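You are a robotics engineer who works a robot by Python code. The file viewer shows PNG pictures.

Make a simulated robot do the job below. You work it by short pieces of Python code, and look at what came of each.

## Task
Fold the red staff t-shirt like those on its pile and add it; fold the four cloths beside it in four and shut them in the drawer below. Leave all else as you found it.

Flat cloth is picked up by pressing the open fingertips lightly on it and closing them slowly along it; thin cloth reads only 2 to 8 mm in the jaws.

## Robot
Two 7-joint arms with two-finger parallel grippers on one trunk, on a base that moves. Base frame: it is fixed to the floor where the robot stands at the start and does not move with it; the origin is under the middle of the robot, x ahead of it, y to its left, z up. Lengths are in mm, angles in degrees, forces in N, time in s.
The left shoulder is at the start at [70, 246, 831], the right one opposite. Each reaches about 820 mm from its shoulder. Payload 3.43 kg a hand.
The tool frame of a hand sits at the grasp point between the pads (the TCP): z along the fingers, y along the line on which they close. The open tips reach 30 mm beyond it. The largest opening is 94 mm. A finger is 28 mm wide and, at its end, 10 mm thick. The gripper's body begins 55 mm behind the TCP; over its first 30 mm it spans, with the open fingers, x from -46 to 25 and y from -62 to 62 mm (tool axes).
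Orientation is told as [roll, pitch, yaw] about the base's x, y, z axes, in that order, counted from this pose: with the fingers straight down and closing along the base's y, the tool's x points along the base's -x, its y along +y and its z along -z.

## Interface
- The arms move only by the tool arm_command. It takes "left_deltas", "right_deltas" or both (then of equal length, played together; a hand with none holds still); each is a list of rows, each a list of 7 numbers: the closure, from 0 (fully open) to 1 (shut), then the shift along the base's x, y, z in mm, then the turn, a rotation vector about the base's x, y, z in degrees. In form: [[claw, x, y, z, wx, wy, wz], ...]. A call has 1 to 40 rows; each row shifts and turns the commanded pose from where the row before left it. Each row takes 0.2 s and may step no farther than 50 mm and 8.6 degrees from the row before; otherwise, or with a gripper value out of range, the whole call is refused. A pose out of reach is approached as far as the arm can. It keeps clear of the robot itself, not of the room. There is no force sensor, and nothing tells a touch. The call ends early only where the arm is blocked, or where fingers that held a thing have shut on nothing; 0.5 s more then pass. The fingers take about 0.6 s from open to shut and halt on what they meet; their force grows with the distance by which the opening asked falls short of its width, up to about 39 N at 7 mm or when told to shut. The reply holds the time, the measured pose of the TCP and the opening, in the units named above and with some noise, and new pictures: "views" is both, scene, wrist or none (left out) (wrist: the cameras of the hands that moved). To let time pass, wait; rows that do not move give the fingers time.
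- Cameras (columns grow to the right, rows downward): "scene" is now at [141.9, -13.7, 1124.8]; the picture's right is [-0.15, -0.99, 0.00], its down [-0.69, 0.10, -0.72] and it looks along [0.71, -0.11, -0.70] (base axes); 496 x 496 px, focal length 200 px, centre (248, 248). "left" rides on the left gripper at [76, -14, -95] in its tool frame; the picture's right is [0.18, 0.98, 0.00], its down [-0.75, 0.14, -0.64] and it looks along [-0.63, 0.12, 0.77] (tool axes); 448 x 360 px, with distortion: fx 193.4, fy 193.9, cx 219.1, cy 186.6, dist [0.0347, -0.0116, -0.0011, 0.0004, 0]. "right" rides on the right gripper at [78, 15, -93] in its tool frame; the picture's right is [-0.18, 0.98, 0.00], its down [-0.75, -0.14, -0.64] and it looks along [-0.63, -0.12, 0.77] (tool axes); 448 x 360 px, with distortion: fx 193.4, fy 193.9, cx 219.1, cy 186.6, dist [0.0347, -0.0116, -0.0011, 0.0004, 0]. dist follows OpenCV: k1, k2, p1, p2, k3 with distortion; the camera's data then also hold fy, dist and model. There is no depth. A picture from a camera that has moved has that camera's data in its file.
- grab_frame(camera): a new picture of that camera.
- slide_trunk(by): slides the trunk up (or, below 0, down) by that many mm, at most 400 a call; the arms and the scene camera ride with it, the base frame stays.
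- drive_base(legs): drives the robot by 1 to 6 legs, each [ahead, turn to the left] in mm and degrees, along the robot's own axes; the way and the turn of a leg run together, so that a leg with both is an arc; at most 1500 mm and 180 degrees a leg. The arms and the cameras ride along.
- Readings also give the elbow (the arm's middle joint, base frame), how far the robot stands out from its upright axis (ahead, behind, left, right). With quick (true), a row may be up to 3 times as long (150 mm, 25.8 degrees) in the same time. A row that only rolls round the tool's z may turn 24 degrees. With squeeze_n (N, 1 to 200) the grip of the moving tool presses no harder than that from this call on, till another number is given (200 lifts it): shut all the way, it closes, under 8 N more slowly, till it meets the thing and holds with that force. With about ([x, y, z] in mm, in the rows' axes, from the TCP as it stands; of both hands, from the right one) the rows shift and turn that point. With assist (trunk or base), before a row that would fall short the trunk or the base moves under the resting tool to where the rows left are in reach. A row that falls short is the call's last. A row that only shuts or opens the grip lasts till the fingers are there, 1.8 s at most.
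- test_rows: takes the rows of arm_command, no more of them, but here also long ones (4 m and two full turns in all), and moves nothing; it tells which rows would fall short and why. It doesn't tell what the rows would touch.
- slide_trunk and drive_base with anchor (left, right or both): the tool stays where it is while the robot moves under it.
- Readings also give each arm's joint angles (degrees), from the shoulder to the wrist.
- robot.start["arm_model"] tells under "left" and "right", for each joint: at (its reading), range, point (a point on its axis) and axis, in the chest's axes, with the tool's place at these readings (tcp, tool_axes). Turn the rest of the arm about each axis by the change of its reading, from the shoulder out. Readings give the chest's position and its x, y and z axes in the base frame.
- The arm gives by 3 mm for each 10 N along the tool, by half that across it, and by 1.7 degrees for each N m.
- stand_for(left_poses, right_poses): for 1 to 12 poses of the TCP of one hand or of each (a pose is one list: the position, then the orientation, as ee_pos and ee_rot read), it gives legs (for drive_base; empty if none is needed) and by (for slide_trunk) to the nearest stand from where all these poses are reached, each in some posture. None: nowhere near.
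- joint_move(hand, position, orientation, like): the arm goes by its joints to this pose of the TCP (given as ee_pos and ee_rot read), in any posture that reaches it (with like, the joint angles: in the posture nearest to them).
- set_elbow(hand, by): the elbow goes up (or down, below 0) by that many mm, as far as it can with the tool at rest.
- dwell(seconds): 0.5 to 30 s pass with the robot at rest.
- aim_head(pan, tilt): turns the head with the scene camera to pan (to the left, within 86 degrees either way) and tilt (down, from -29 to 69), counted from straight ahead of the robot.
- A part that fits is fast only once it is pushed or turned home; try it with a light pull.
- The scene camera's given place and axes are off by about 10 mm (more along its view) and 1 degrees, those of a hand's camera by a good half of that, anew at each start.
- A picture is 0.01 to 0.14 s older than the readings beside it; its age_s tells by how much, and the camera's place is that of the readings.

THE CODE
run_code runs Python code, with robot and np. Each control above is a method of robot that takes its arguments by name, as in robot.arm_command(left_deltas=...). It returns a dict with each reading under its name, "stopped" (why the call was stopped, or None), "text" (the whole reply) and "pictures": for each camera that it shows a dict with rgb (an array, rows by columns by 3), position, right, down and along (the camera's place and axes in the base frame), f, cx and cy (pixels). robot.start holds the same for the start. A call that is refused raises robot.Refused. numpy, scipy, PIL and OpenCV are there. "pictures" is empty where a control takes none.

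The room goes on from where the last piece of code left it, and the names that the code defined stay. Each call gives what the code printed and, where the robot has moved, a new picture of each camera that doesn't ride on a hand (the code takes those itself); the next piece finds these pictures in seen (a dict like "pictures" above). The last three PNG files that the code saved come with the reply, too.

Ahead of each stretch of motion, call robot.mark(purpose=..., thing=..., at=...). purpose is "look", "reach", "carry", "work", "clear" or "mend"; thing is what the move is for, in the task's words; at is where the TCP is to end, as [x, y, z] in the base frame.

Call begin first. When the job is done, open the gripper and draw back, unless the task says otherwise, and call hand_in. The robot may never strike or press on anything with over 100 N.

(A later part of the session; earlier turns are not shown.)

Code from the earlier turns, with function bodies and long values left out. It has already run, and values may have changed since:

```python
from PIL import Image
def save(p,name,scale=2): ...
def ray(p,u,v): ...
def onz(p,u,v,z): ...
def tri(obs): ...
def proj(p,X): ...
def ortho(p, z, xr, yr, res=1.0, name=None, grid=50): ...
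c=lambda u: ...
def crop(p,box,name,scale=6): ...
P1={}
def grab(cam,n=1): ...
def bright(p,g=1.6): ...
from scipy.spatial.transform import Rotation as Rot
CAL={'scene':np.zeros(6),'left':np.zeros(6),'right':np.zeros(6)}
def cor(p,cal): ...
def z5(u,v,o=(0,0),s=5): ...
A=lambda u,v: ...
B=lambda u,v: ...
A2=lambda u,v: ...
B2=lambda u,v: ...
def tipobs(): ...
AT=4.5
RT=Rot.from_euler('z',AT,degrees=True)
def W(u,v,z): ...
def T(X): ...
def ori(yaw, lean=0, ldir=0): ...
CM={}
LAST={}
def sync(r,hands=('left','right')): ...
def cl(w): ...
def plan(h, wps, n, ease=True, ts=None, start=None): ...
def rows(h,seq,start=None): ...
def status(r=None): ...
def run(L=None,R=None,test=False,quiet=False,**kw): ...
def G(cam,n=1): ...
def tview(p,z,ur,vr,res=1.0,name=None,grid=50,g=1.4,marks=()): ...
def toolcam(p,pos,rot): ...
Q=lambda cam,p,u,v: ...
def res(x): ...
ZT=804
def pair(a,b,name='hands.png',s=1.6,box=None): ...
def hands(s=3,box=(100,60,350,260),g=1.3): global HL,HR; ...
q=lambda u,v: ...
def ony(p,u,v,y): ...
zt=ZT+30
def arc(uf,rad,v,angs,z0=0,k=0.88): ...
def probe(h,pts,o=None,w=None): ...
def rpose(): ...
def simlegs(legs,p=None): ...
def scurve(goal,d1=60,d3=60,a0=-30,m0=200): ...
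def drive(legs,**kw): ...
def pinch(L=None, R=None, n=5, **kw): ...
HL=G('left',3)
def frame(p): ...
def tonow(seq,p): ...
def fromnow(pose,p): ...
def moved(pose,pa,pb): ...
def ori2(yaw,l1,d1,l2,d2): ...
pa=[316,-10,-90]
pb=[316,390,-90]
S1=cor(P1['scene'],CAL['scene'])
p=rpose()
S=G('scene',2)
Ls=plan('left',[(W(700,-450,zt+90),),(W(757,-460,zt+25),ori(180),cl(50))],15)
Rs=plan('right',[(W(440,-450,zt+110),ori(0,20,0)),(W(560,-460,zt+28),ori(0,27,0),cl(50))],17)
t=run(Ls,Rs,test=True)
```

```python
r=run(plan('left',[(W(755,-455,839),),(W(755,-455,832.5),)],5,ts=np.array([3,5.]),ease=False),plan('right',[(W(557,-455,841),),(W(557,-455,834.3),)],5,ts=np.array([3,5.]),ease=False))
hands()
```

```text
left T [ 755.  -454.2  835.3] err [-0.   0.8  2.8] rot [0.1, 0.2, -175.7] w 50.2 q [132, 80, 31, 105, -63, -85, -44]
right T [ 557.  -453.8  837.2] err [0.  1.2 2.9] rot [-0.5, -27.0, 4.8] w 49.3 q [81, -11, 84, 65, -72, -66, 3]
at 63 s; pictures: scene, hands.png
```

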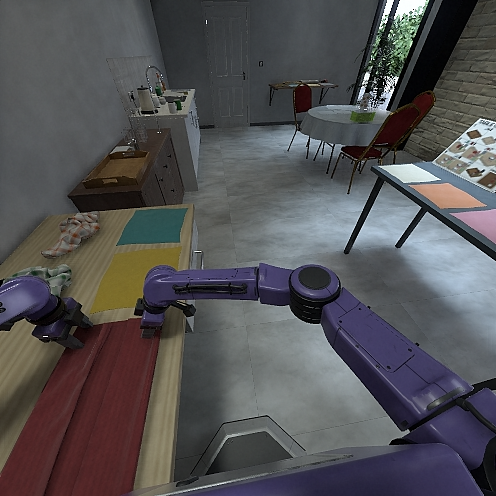

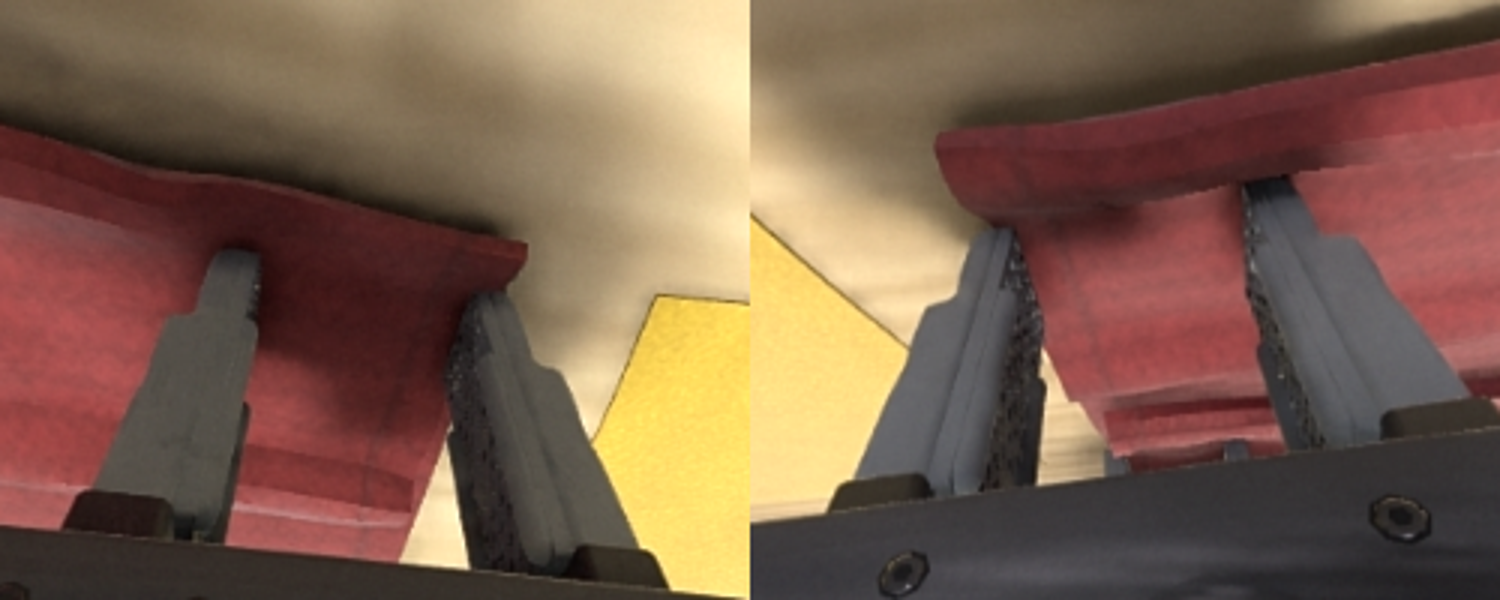

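```python
r=pinch((0,20),(0,20),n=8)
hands(s=1.6,box=None);Image.open('hands.png').save('h0.png')
if min(LAST['left_width'],LAST['right_width'])>3:
    robot.mark(purpose="work",thing="red staff t-shirt: fold it in half",at=W(768,135,zt+25).round().tolist())
    r=run(plan('left',[(W(755,-428,zt+50),),(W(756,-395,zt+125),),(W(757,-345,zt+180),)],10),plan('right',[(W(557,-428,zt+52),),(W(558,-395,zt+127),),(W(559,-345,zt+182),)],10))
    hands(s=1.6,box=None)
    S=G('scene',2);crop(bright(S,1.6),(0,200,300,496),'c1.png',3.5)
```

```text
left T [ 754.5 -435.3  835.6] err [-0.5 -0.3  3.1] rot [0.1, -0.1, -175.8] w 7.7 q [136, 86, 31, 109, -65, -90, -41]
right T [ 556.6 -434.3  837.3] err [-0.4  0.7  3. ] rot [-0.1, -27.3, 4.3] w 6.7 q [82, -10, 82, 71, -73, -64, 7]
left T [ 756.8 -343.7 1014.7] err [-0.2  1.3  0.7] rot [0.1, -0.1, -175.8] w 7.7 q [136, 105, 68, 125, -19, -155, -1]
right T [ 559.3 -344.2 1015.6] err [ 0.3  0.8 -0.4] rot [0.2, -27.1, 4.3] w 6.7 q [103, -8, 94, 88, -59, -77, 29]
at 69 s; pictures: scene, h0.png, hands.png, c1.png
```

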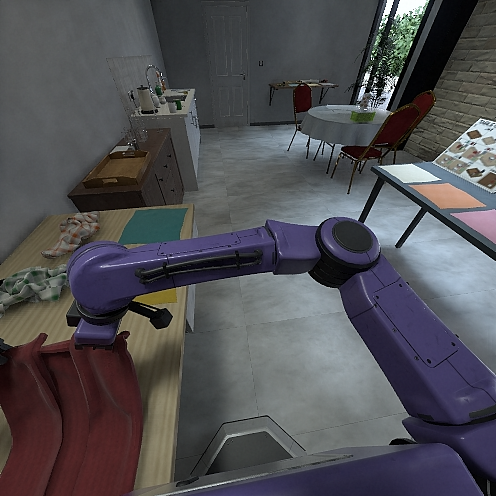

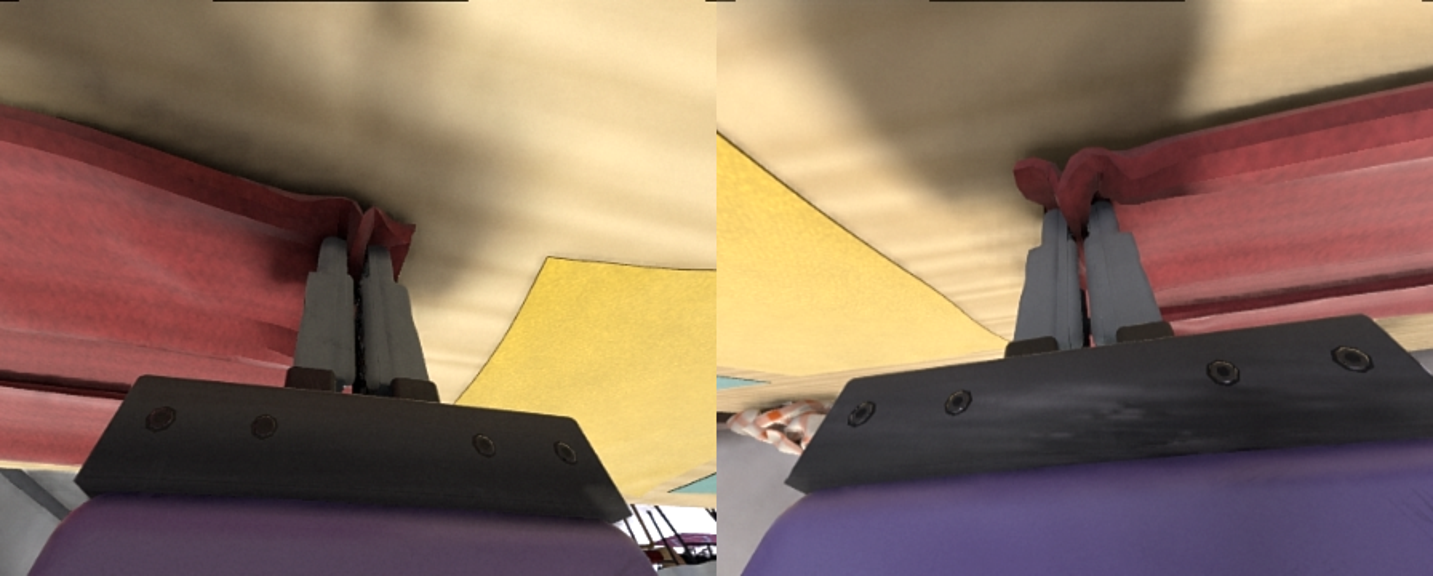

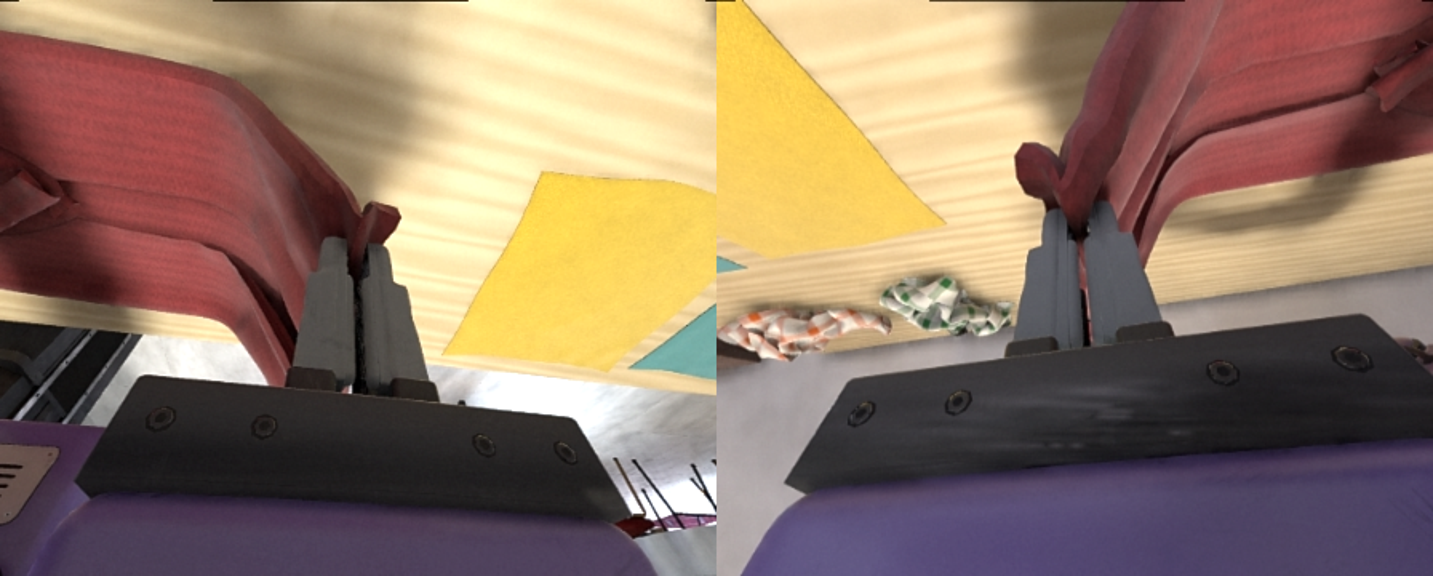

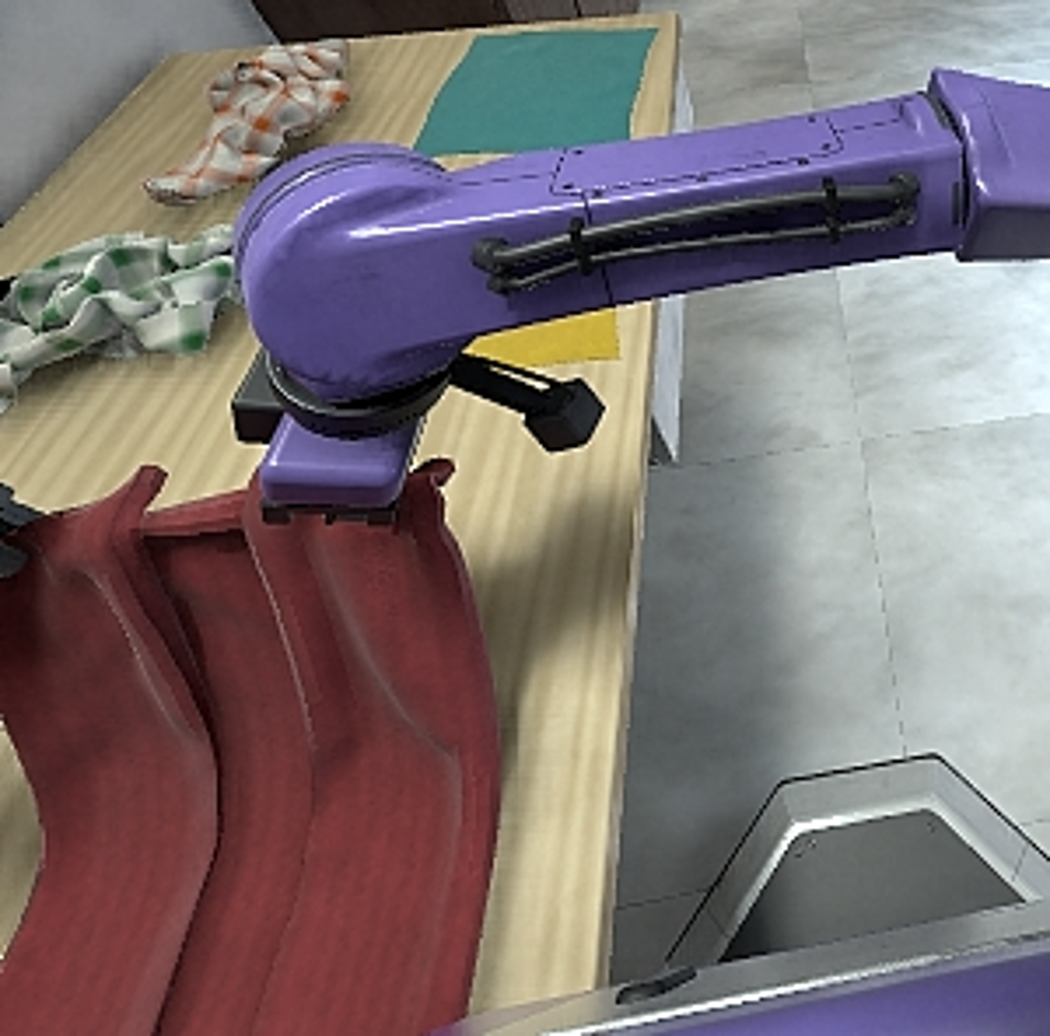

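```python
r=drive([[-392,0]])
hands(s=1.6,box=None)
S=G('scene',2);crop(bright(S,1.6),(0,200,300,496),'c1.png',3.5)
```

```text
None robot [315.5 383.3 -90.1]
left T [ 758.9   48.5 1014.5] err [0. 0. 0.] rot [0.0, -0.1, -175.6] w 7.7 q [136, 105, 68, 125, -19, -155, -1]
right T [ 561.5   47.8 1015.7] err [0. 0. 0.] rot [-0.1, -27.0, 4.7] w 6.7 q [103, -8, 94, 88, -59, -77, 29]
at 72 s; pictures: scene, hands.png, c1.png
```

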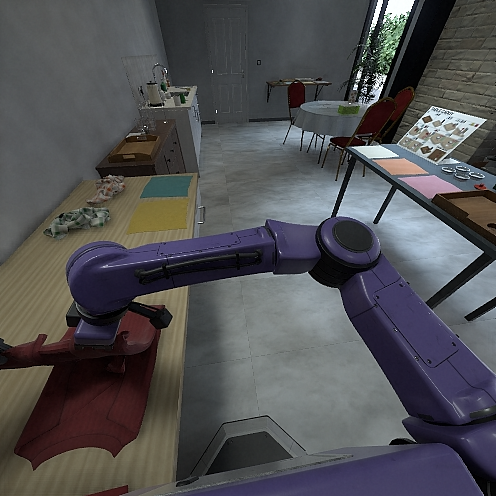

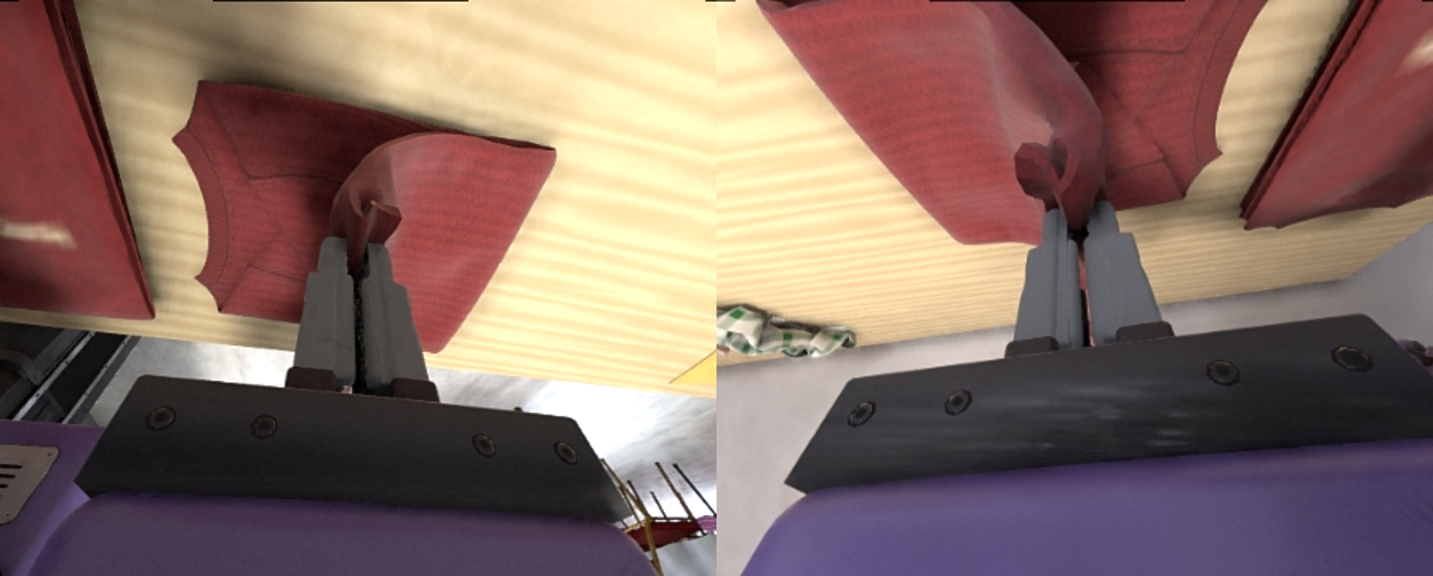

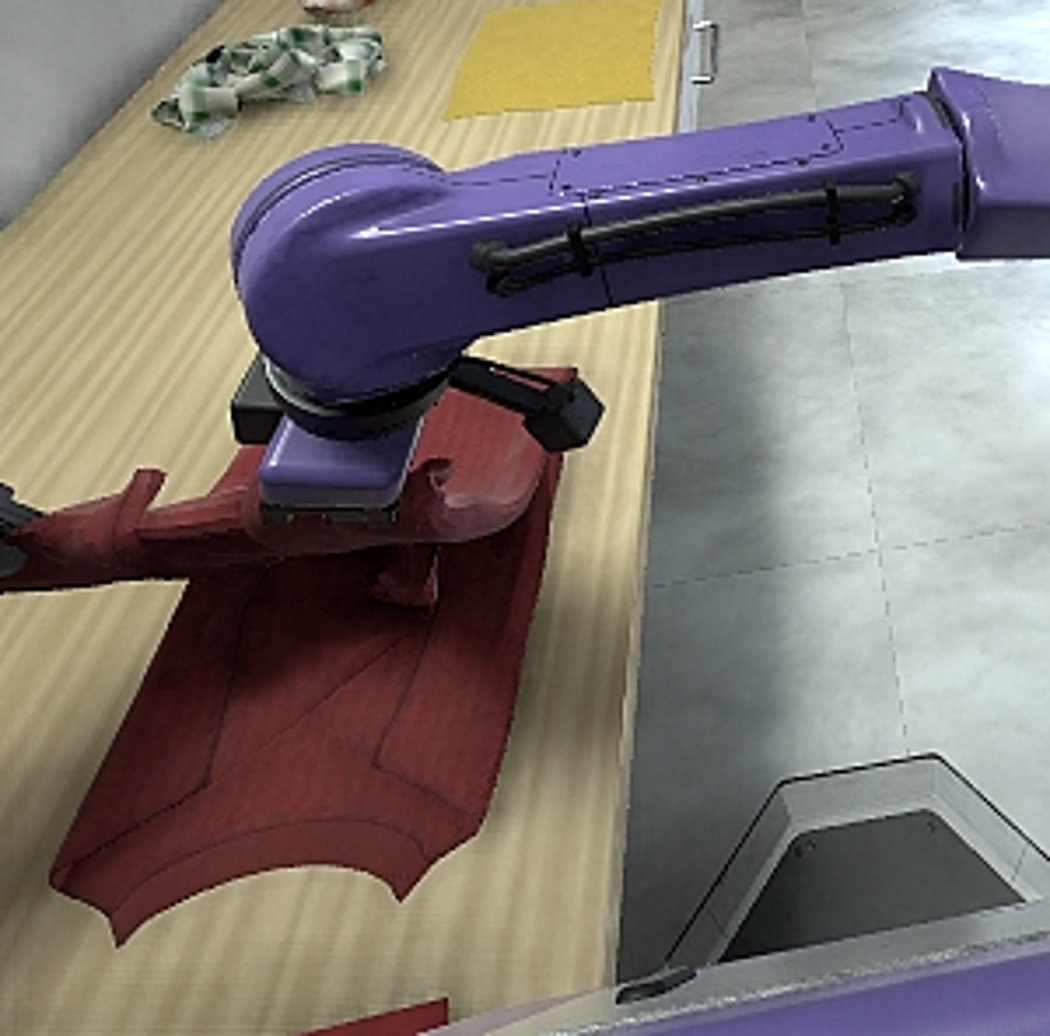

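```python
q=lambda u,v:z5(u,v,s=1.6)
for n,uv in dict(fold_far=(556,150),fold_near=(437,351),sh_far=(200,80),col_far=(172,138),dip=(208,215),col_near=(194,277),sh_near=(220,311)).items():
    print(n,T(onz(HL,*q(*uv),ZT+6)).round())
for n,uv in dict(fold_near=(757,5),fold_far=(960,243),col_far=(1223,152),sh_far=(1185,200)).items():
    print(n,T(onz(HR,*q(uv[0]-717,uv[1]),ZT+6)).round())
for n,uv in dict(fold_near=(576,368),sh_far=(50,880),col_far=(120,947),dip=(290,868),col_near=(403,902),sh_near=(476,832)).items():
    print(n,T(onz(S,*z5(*uv,(0,200),3.5),ZT+6)).round())
```

```text
fold_far [ 795. -130.  810.]
fold_near [ 518. -123.  810.]
sh_far [793. 174. 810.]
col_far [746. 204. 810.]
dip [679. 182. 810.]
col_near [596. 207. 810.]
sh_near [545. 182. 810.]
fold_near [ 539. -132.  810.]
fold_far [ 808. -137.  810.]
col_far [732. 199. 810.]
sh_far [800. 173. 810.]
fold_near [ 541. -131.  810.]
sh_far [798. 169. 810.]
col_far [741. 204. 810.]
dip [660. 184. 810.]
col_near [588. 209. 810.]
sh_near [554. 184. 810.]
at 72 s; pictures: none, as the robot has not moved
```

```python
Ls=plan('left',[(W(764,95,zt+115),),(W(769,130,zt+55),),(W(771,142,zt+22),)],11)
Rs=plan('right',[(W(566,95,zt+117),),(W(571,130,zt+57),),(W(573,142,zt+24),)],11)
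t=run(Ls,Rs,test=True)
if 'every row' in t['text']:
    r=run(Ls,Rs)
    hands(s=1.6,box=None)
    S=G('scene',2);crop(bright(S,1.6),(0,200,300,496),'c1.png',3.5)
```

```text
every row is in reach
left T [771.7 142.2 856.3] err [0.7 0.2 0.3] rot [0.1, -0.1, -175.6] w 7.7 q [121, 138, 60, 140, -65, -128, -38]
right T [573.1 142.6 858.5] err [0.1 0.6 0.5] rot [-0.2, -27.0, 4.7] w 6.7 q [94, -16, 77, 98, -86, -60, 45]
at 76 s; pictures: scene, hands.png, c1.png
```

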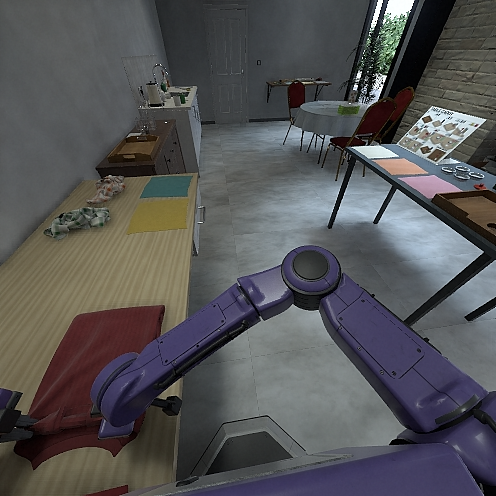

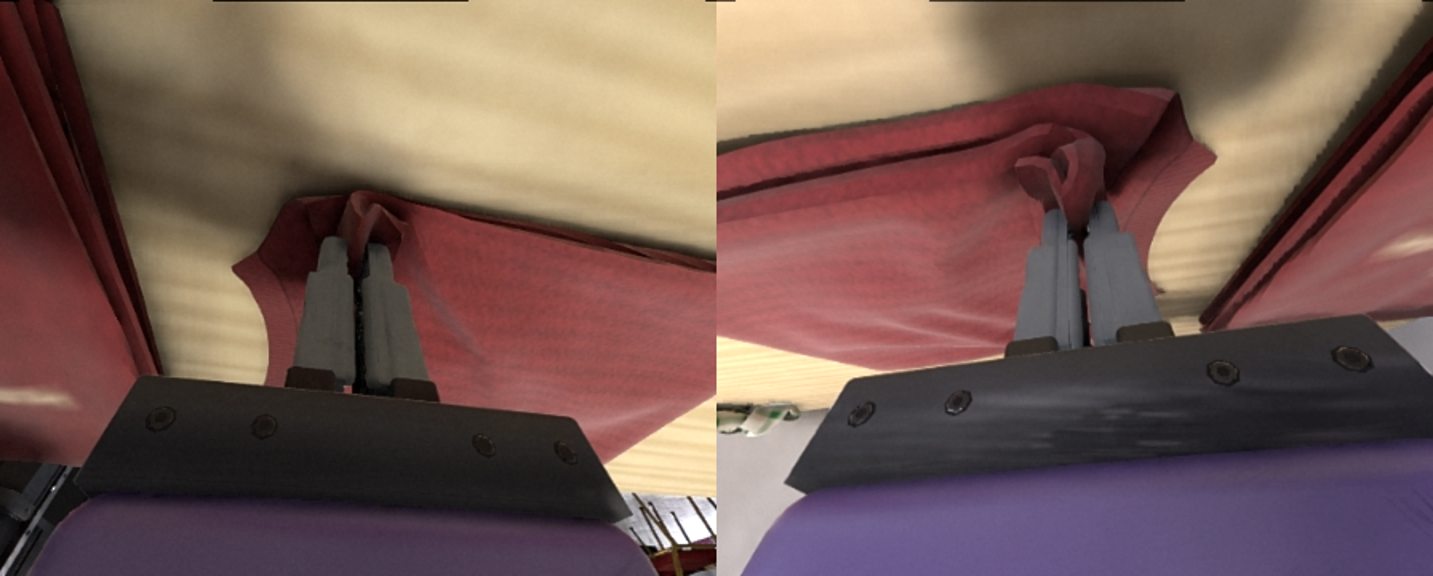

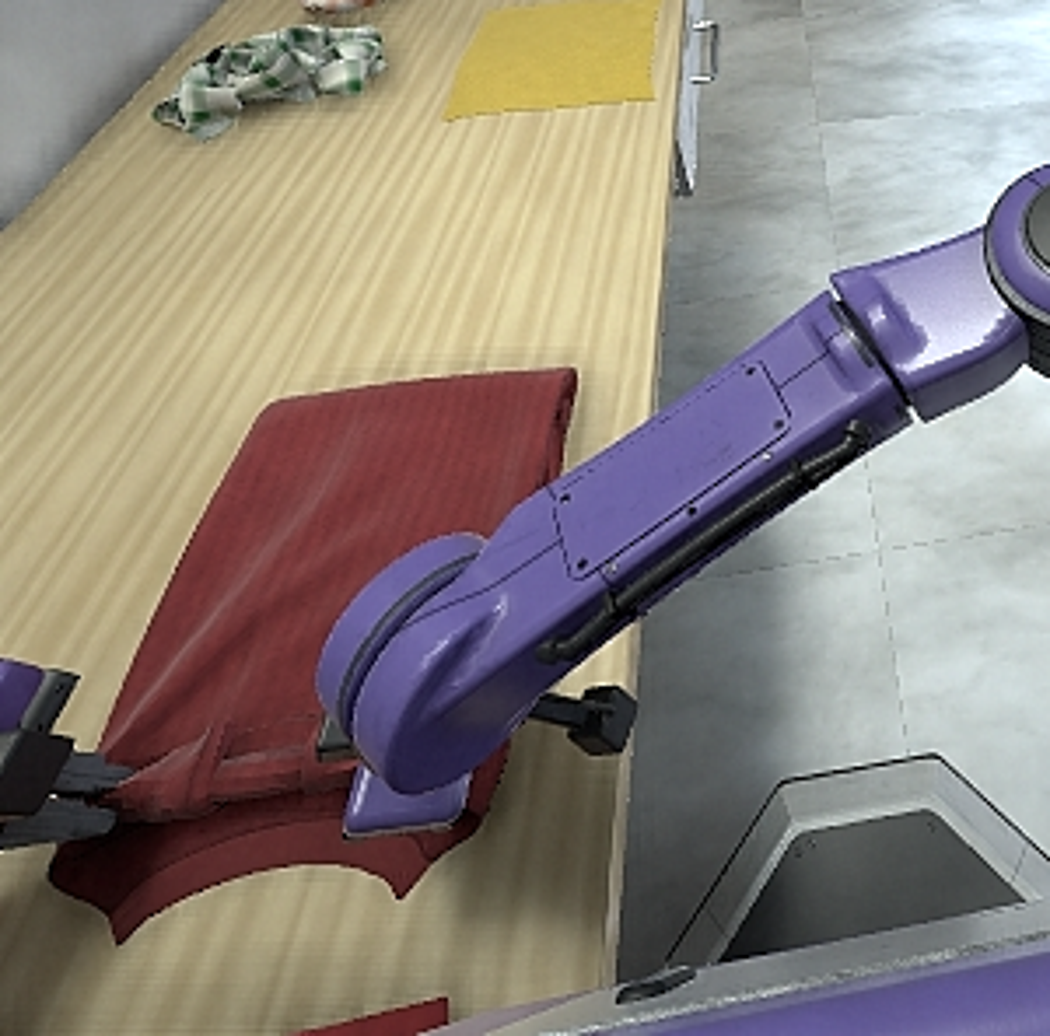

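```python
def axes(R_): return R_.as_matrix()@np.diag([-1,1,-1.])
def bytip(u,v,z,R_,w,trail):
    # TCP such that the lowest point of the trailing finger's inner tip edge is at (u,v,z); trail: table direction (deg) in which that finger lies
    M=axes(R_);d=W(np.cos(np.radians(trail)),np.sin(np.radians(trail)),0);s=np.sign(M[:,1]@d)
    off=30*M[:,2]+s*w/2*M[:,1]
    low=12*abs(M[2,0])+max(0,-s*8*M[2,1])
    return (W(u,v,z+low)-off,R_,cl(w))
robot.mark(purpose="clear",thing="red staff t-shirt",at=W(770,100,zt+110).round().tolist())
st=[(138,21,36,5),(140,20,66,9),(172,20,66,17),(203,23,56,24),(208,50,56,24)]
Lw=[bytip(771,v,ZT+h,ori2(180,0,0,l,90),w,-90) for v,h,w,l in st]+[(W(772,150,zt+95),ori(180,8,90),cl(60))]
Rw=[bytip(574,v,ZT+h,ori2(0,27,0,l,90),w,-90) for v,h,w,l in st]+[(W(573,150,zt+97),ori2(0,27,0,8,90),cl(60))]
ts=np.array([2,4,7,10,12,16.])
Ls=plan('left',Lw,16,ts=ts,ease=False);Rs=plan('right',Rw,16,ts=ts,ease=False)
t=run(Ls,Rs,test=True)
if 'every row' in t['text']:
    r=run(Ls,Rs)
    hands(s=1.6,box=None)
    S=G('scene',2);crop(bright(S,1.6),(0,200,300,496),'c1.png',3.5)
```

```text
every row is in reach
left T [772.8 150.8 929.2] err [0.8 0.8 0.2] rot [-8.1, -0.1, -175.6] w 58.9 q [104, 126, 84, 138, -38, -137, -25]
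right T [572.7 150.5 930.9] err [-0.3  0.5 -0.1] rot [7.8, -27.0, 4.6] w 58.6 q [97, -13, 86, 98, -68, -65, 36]
at 80 s; pictures: scene, hands.png, c1.png
```

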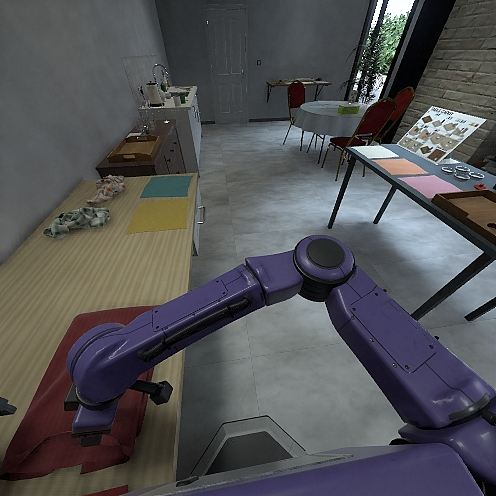

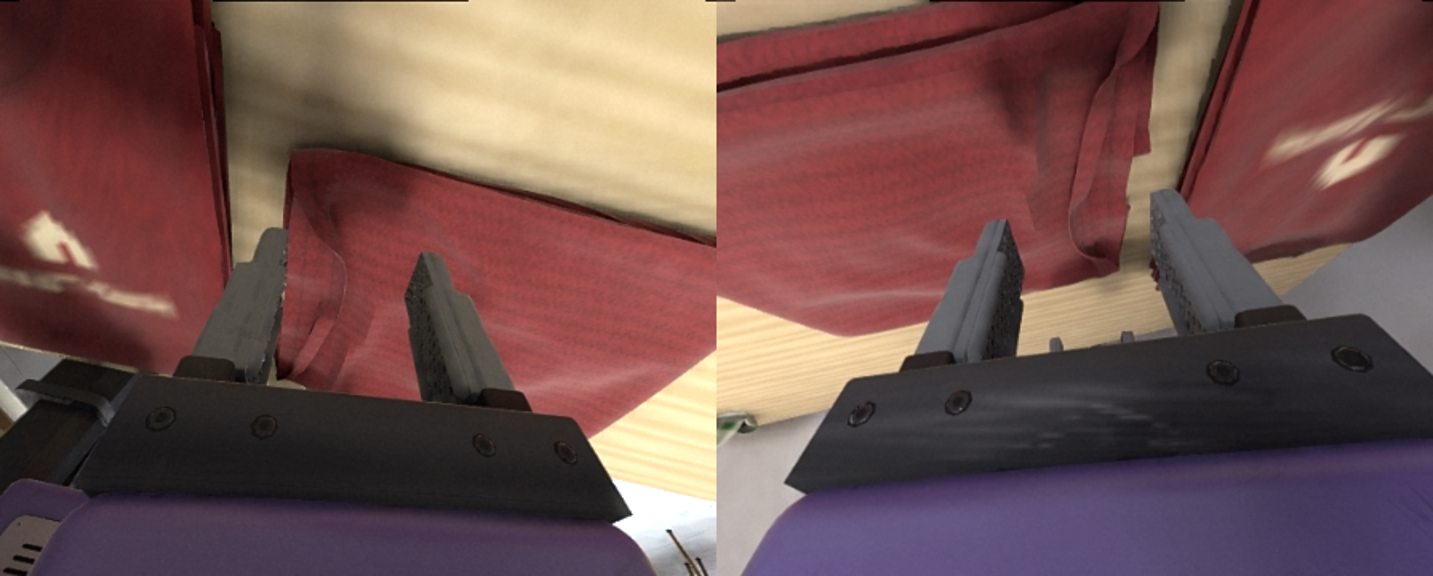

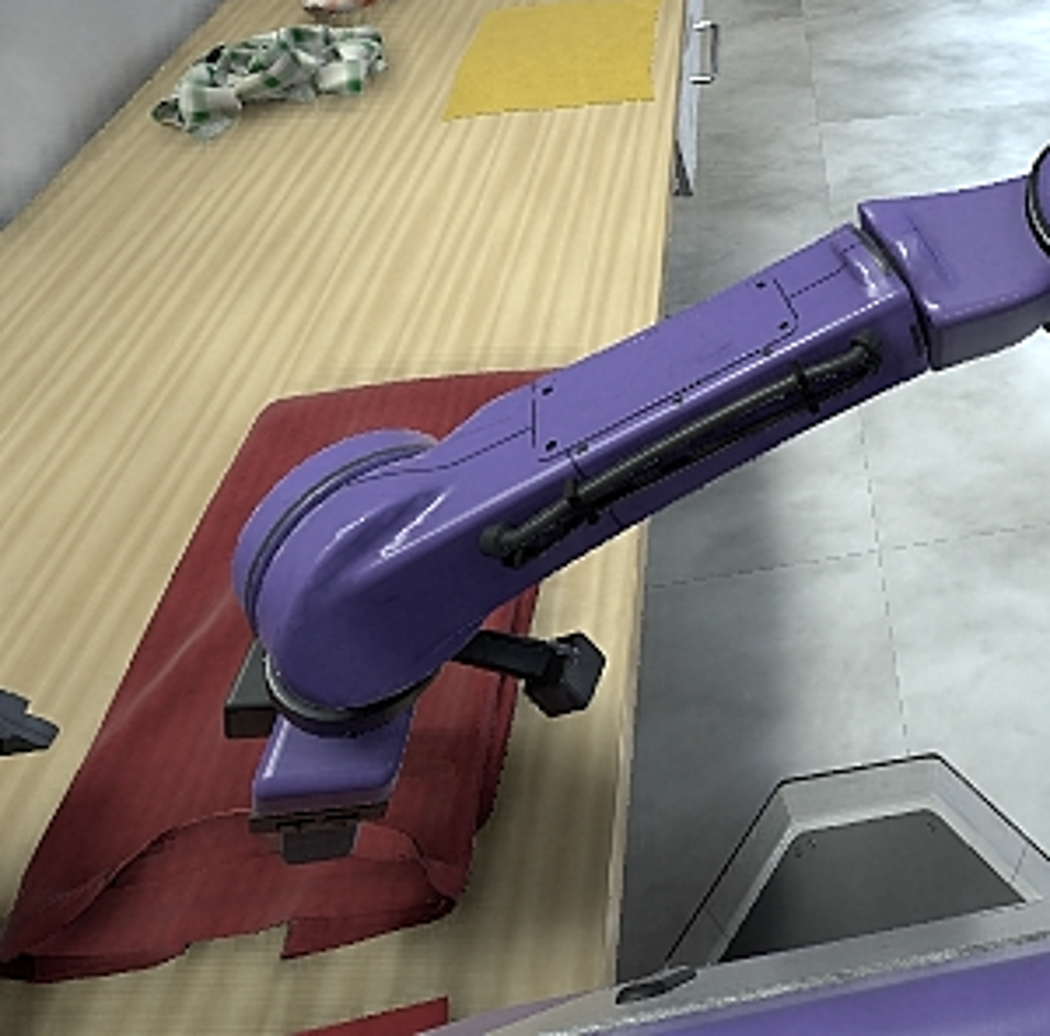

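```python
tview(S,ZT+12,(450,900),(-200,320),0.5,'o1.png',50,g=1.7)
pb=rpose();pc=[pb[0],pb[1],0]
def dz(seq,d): return [[q+np.array([0,0,d]),S_,c] for q,S_,c in seq]
L1=plan('left',[(W(770,-90,zt+50),ori(180),cl(56)),(W(770,-112,zt+8),),(W(770,-88,zt+8),),(W(770,-20,zt+200),ori(180,15,-90))],12)
R1=plan('right',[(W(572,-90,zt+52),ori(0,34,0),cl(56)),(W(572,-112,zt+10),),(W(572,-88,zt+10),),(W(572,-20,zt+202),ori2(0,30,0,15,-90))],12)
# trunk +150: same poses 150 lower
L2=plan('left',[(W(600,-60,zt+235),),(W(pb[0]+99,pb[1]-555,zt+235),ori(180,25,-90))],8,start=L1[-1])
R2=plan('right',[(W(402,-60,zt+237),ori2(0,15,0,20,-90)),(W(pb[0]-99,pb[1]-555,zt+235),ori(0,25,-90))],8,start=R1[-1])
a=moved(L2[-1],pb,pc);b=moved(R2[-1],pb,pc)
L3=plan('left',[(W(850,485,zt+190),),(W(700,485,zt),ori(-90,35,0)),(W(540,485,zt-110),ori(-90,45,0))],12,start=a)
R3=plan('right',[(W(850,287,zt+190),),(W(700,287,zt),ori(90,35,0)),(W(540,287,zt-110),ori(90,45,0))],12,start=b)
t=run(L1+L2+tonow(L3,pc),R1+R2+tonow(R3,pc),test=True)
```

```text
left hand would fall short: row 30, 31, 32 (row 30: the arm would meet the robot's body; short by 41.0 mm and 2.0 degrees; another posture of the arm reaches the last pose; with assist the robot looks for a place from which the rows are in reach)
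right hand would fall short: row 30, 31, 32 (row 30: the arm would meet the robot's body; short by 41.0 mm and 2.0 degrees; another posture of the arm reaches the last pose; with assist the robot looks for a place from which the rows are in reach)
at 80 s; pictures: scene, o1.png
```

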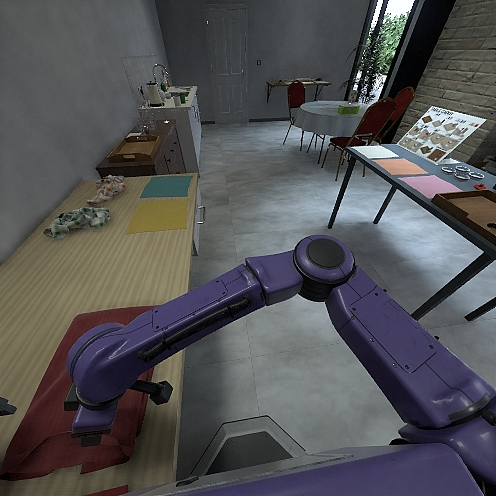

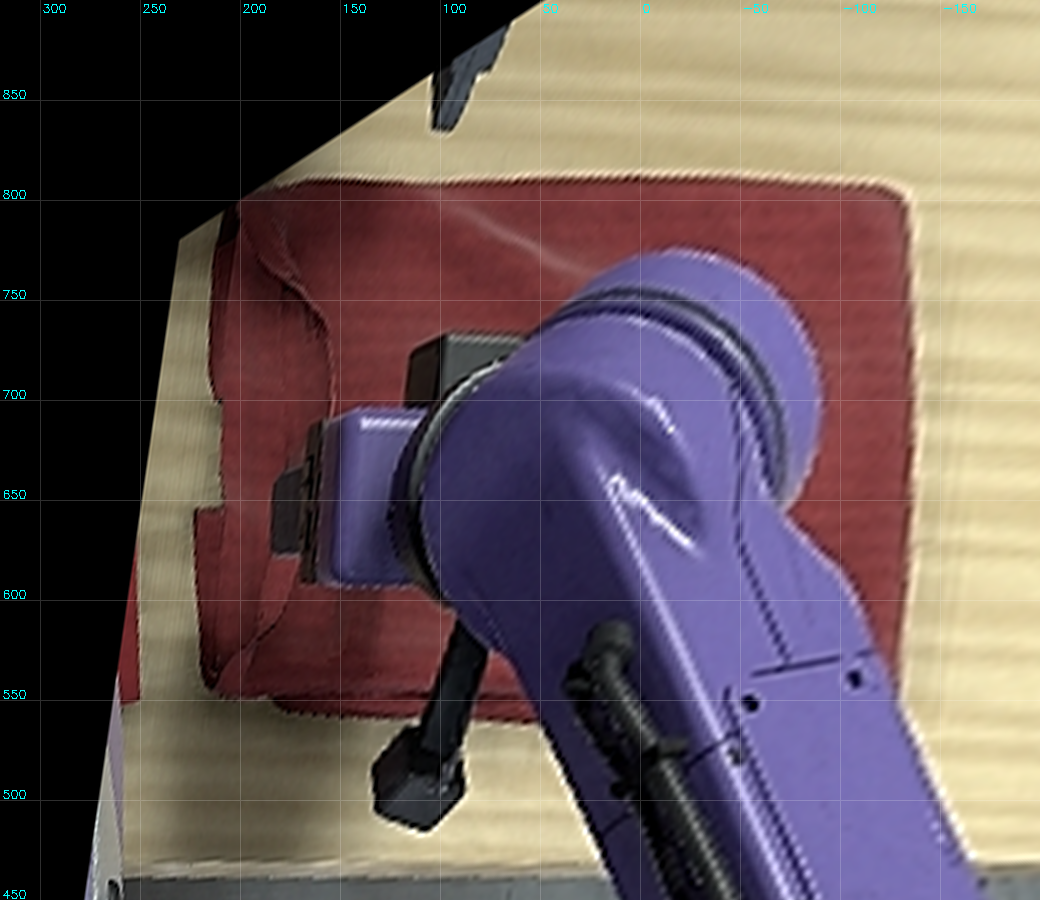

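```python
pc=simlegs([[-215,90.1]]);print(pc)
LN=32
L1=plan('left',[(W(770,-90,zt+50),ori(180),cl(56)),(W(770,-112,zt+8),),(W(770,-88,zt+8),),(W(770,-20,zt+200),ori(180,15,-90))],12)
R1=plan('right',[(W(574,-90,zt+52),ori(0,LN,0),cl(56)),(W(574,-112,zt+10),),(W(574,-88,zt+10),),(W(574,-20,zt+202),ori2(0,LN,0,15,-90))],12)
oL=lambda l:ori(-90,l,0)
oR=lambda l:Rot.from_euler('z',90,degrees=True)*ori2(0,LN,0,l,-90) if 0 else RT*Rot.from_rotvec([0,-np.radians(l),0])*Rot.from_rotvec([np.radians(LN),0,0])*Rot.from_euler('z',90,degrees=True)
oLb=lambda l:ori(180,l,-90)
oRb=lambda l:ori2(0,l,-90,LN,0)
L1[-1][1]=oLb(15);R1[-1][1]=oRb(15)
hl=moved([W(800,485,zt+235),oL(30),1.],pc,pb);hr=moved([W(800,289,zt+235),oR(30),1.],pc,pb)
print(T(hl[0]),T(hr[0]),(hr[1]*oRb(30).inv()).magnitude())
L2=plan('left',[(W(740,-20,zt+235),),hl],8,start=L1[-1])
R2=plan('right',[(W(544,-20,zt+237),),hr],8,start=R1[-1])
a=moved(L2[-1],pb,pc);b=moved(R2[-1],pb,pc)
L3=plan('left',[(W(870,485,zt+225),oL(40)),(W(700,485,zt+30),oL(45)),(W(540,485,zt-110),oL(50))],12,start=a)
R3=plan('right',[(W(870,289,zt+225),oR(40)),(W(700,289,zt+30),oR(45)),(W(540,289,zt-110),oR(50))],12,start=b)
t=run(L1+L2+tonow(L3,pc),R1+R2+tonow(R3,pc),test=True)
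```

```text
[178.83470319 520.38370419   0.        ]
[ 279.0880457  -237.67885245 1069.        ] [  83.08834423 -237.33676809 1069.        ] 0.0017453292519943688
every row is in reach
at 80 s; pictures: scene
```

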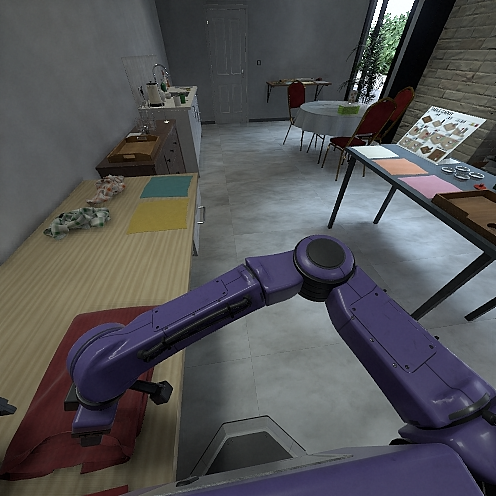

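```python
robot.mark(purpose="reach",thing="red staff t-shirt: folded edge",at=W(770,-112,zt+8).round().tolist())
Ls=plan('left',[(W(770,-60,zt+70),ori(180),cl(56)),(W(770,-113,zt+36),)],11)
Rs=plan('right',[(W(574,-60,zt+72),ori(0,LN,0),cl(56)),(W(574,-113,zt+38),)],11)
r=run(Ls,Rs)
hands(s=1.6,box=None)
a=tview(HL,ZT+10,(620,870),(-230,20),0.4,g=1.2);b=tview(HR,ZT+10,(450,700),(-230,20),0.4,g=1.2)
Image.fromarray(np.hstack([a,b])).save('o1.png')
```

```text
left T [ 770.9 -113.1  869.8] err [ 0.9 -0.1 -0.2] rot [0.0, -0.2, -175.4] w 55.7 q [103, 75, 68, 92, -58, -96, -44]
right T [ 573.8 -111.9  872. ] err [-0.2  1.1  0. ] rot [-0.1, -32.0, 4.5] w 55.7 q [82, -15, 89, 52, -65, -66, -9]
at 82 s; pictures: scene, hands.png, o1.png
```

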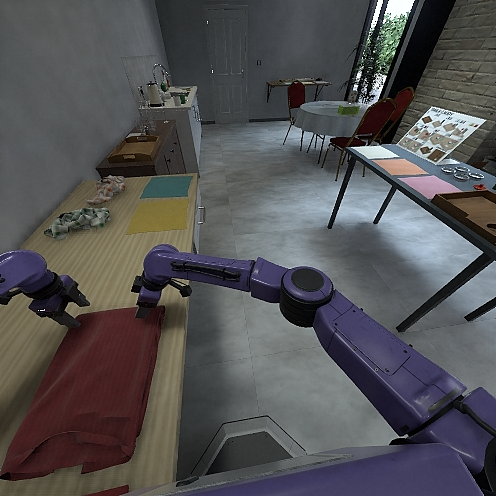

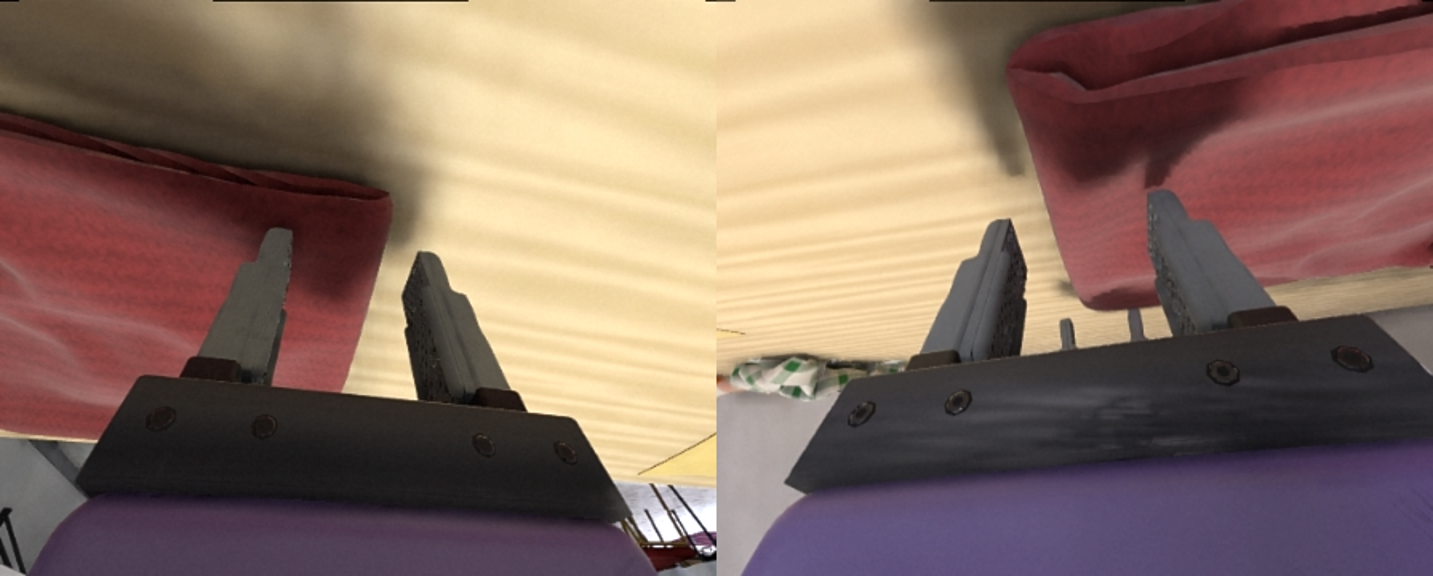

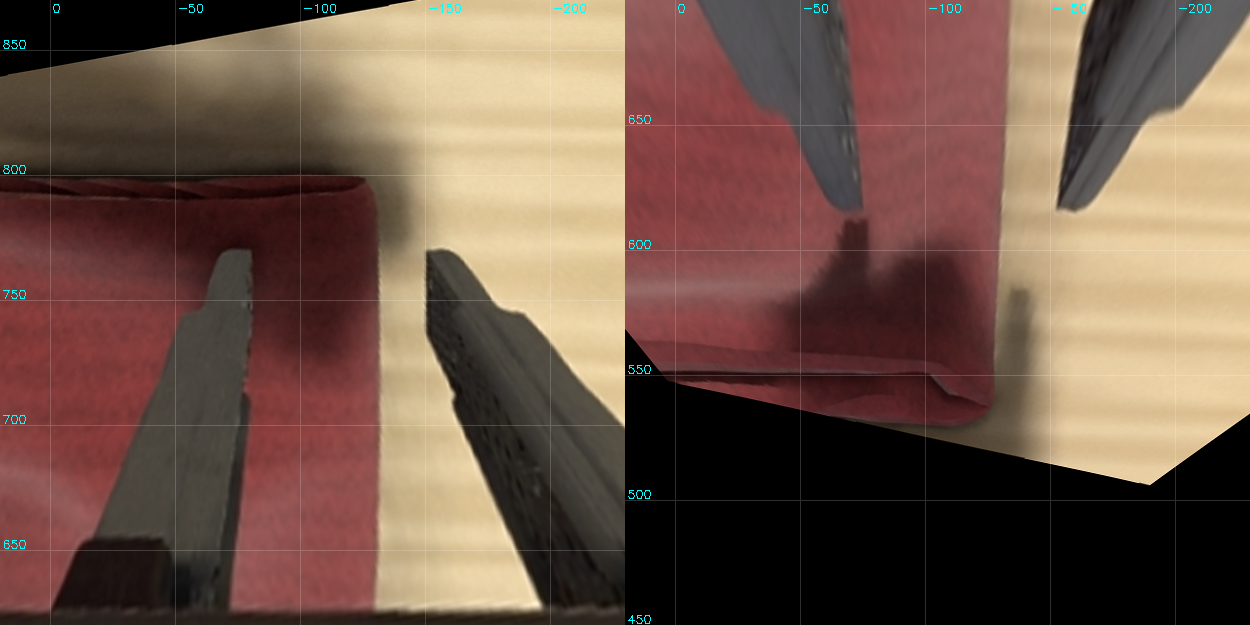

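```python
r=run(plan('left',[(W(768,-108,846),),(W(768,-108,837),)],5,ts=np.array([3,5.]),ease=False),plan('right',[(W(574,-105,848),),(W(574,-105,839),)],5,ts=np.array([3,5.]),ease=False))
hands();Image.open('hands.png').save('h0.png')
```

```text
left T [ 768.4 -107.5  839.6] err [0.4 0.5 2.6] rot [0.0, 0.0, -175.5] w 55.7 q [101, 75, 66, 93, -61, -91, -46]
right T [ 573.1 -103.8  840.9] err [-0.9  1.2  1.9] rot [-0.2, -32.1, 4.4] w 55.4 q [78, -15, 88, 52, -69, -63, -10]
at 84 s; pictures: scene, hands.png, h0.png
```

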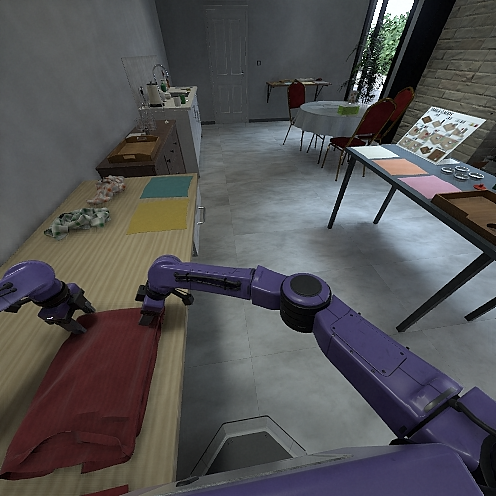

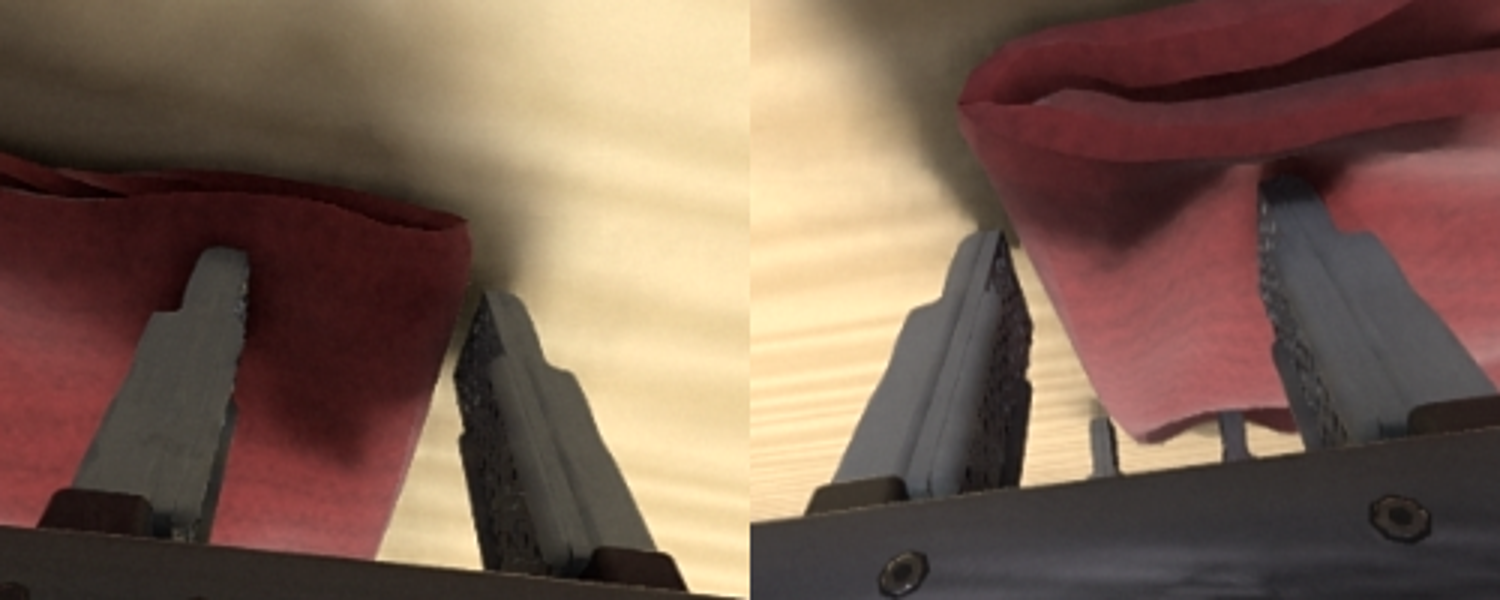

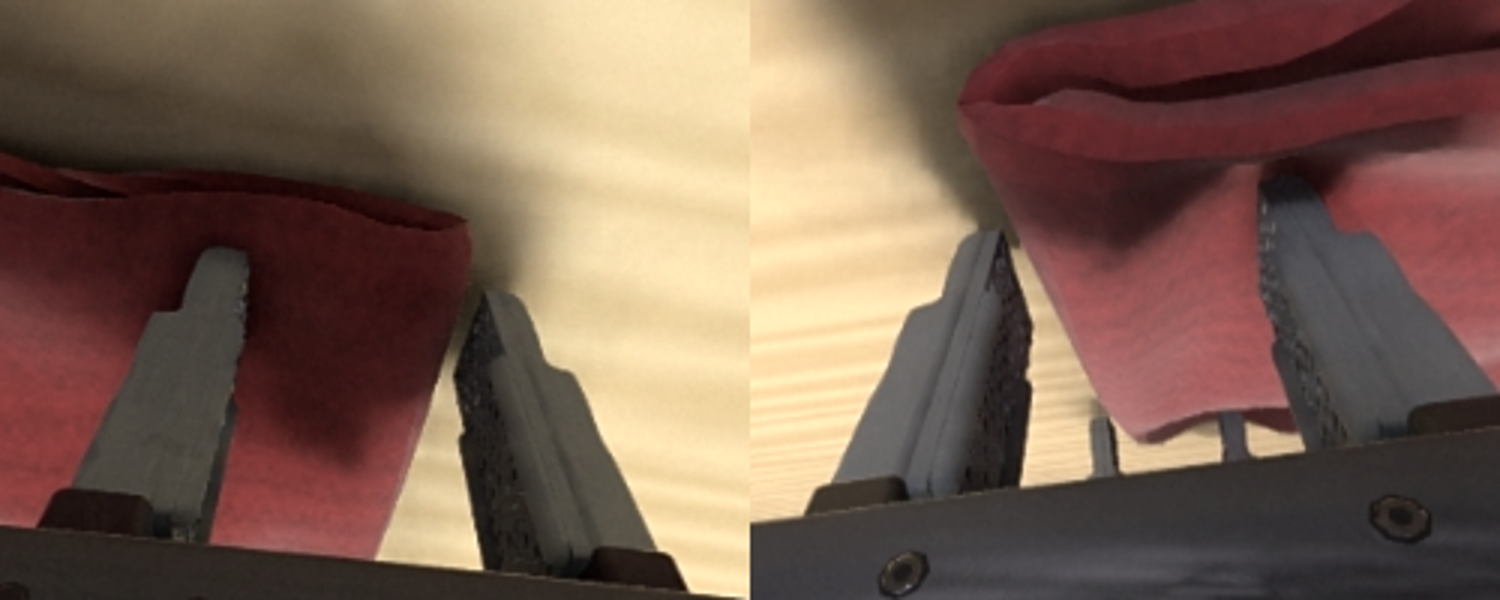

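```python
r=pinch((0,20),(0,20),n=8)
hands()
S=G('scene',2);crop(bright(S,1.6),(0,250,200,496),'c1.png',4.5)
```

```text
left T [768.  -87.8 839.5] err [-0.   0.2  2.5] rot [0.0, 0.1, -175.4] w 7.7 q [102, 79, 65, 98, -63, -91, -44]
right T [573.6 -84.3 840.9] err [-0.4  0.7  1.9] rot [-0.2, -32.1, 4.5] w 7.0 q [79, -13, 86, 59, -70, -61, -5]
at 87 s; pictures: scene, hands.png, c1.png
```

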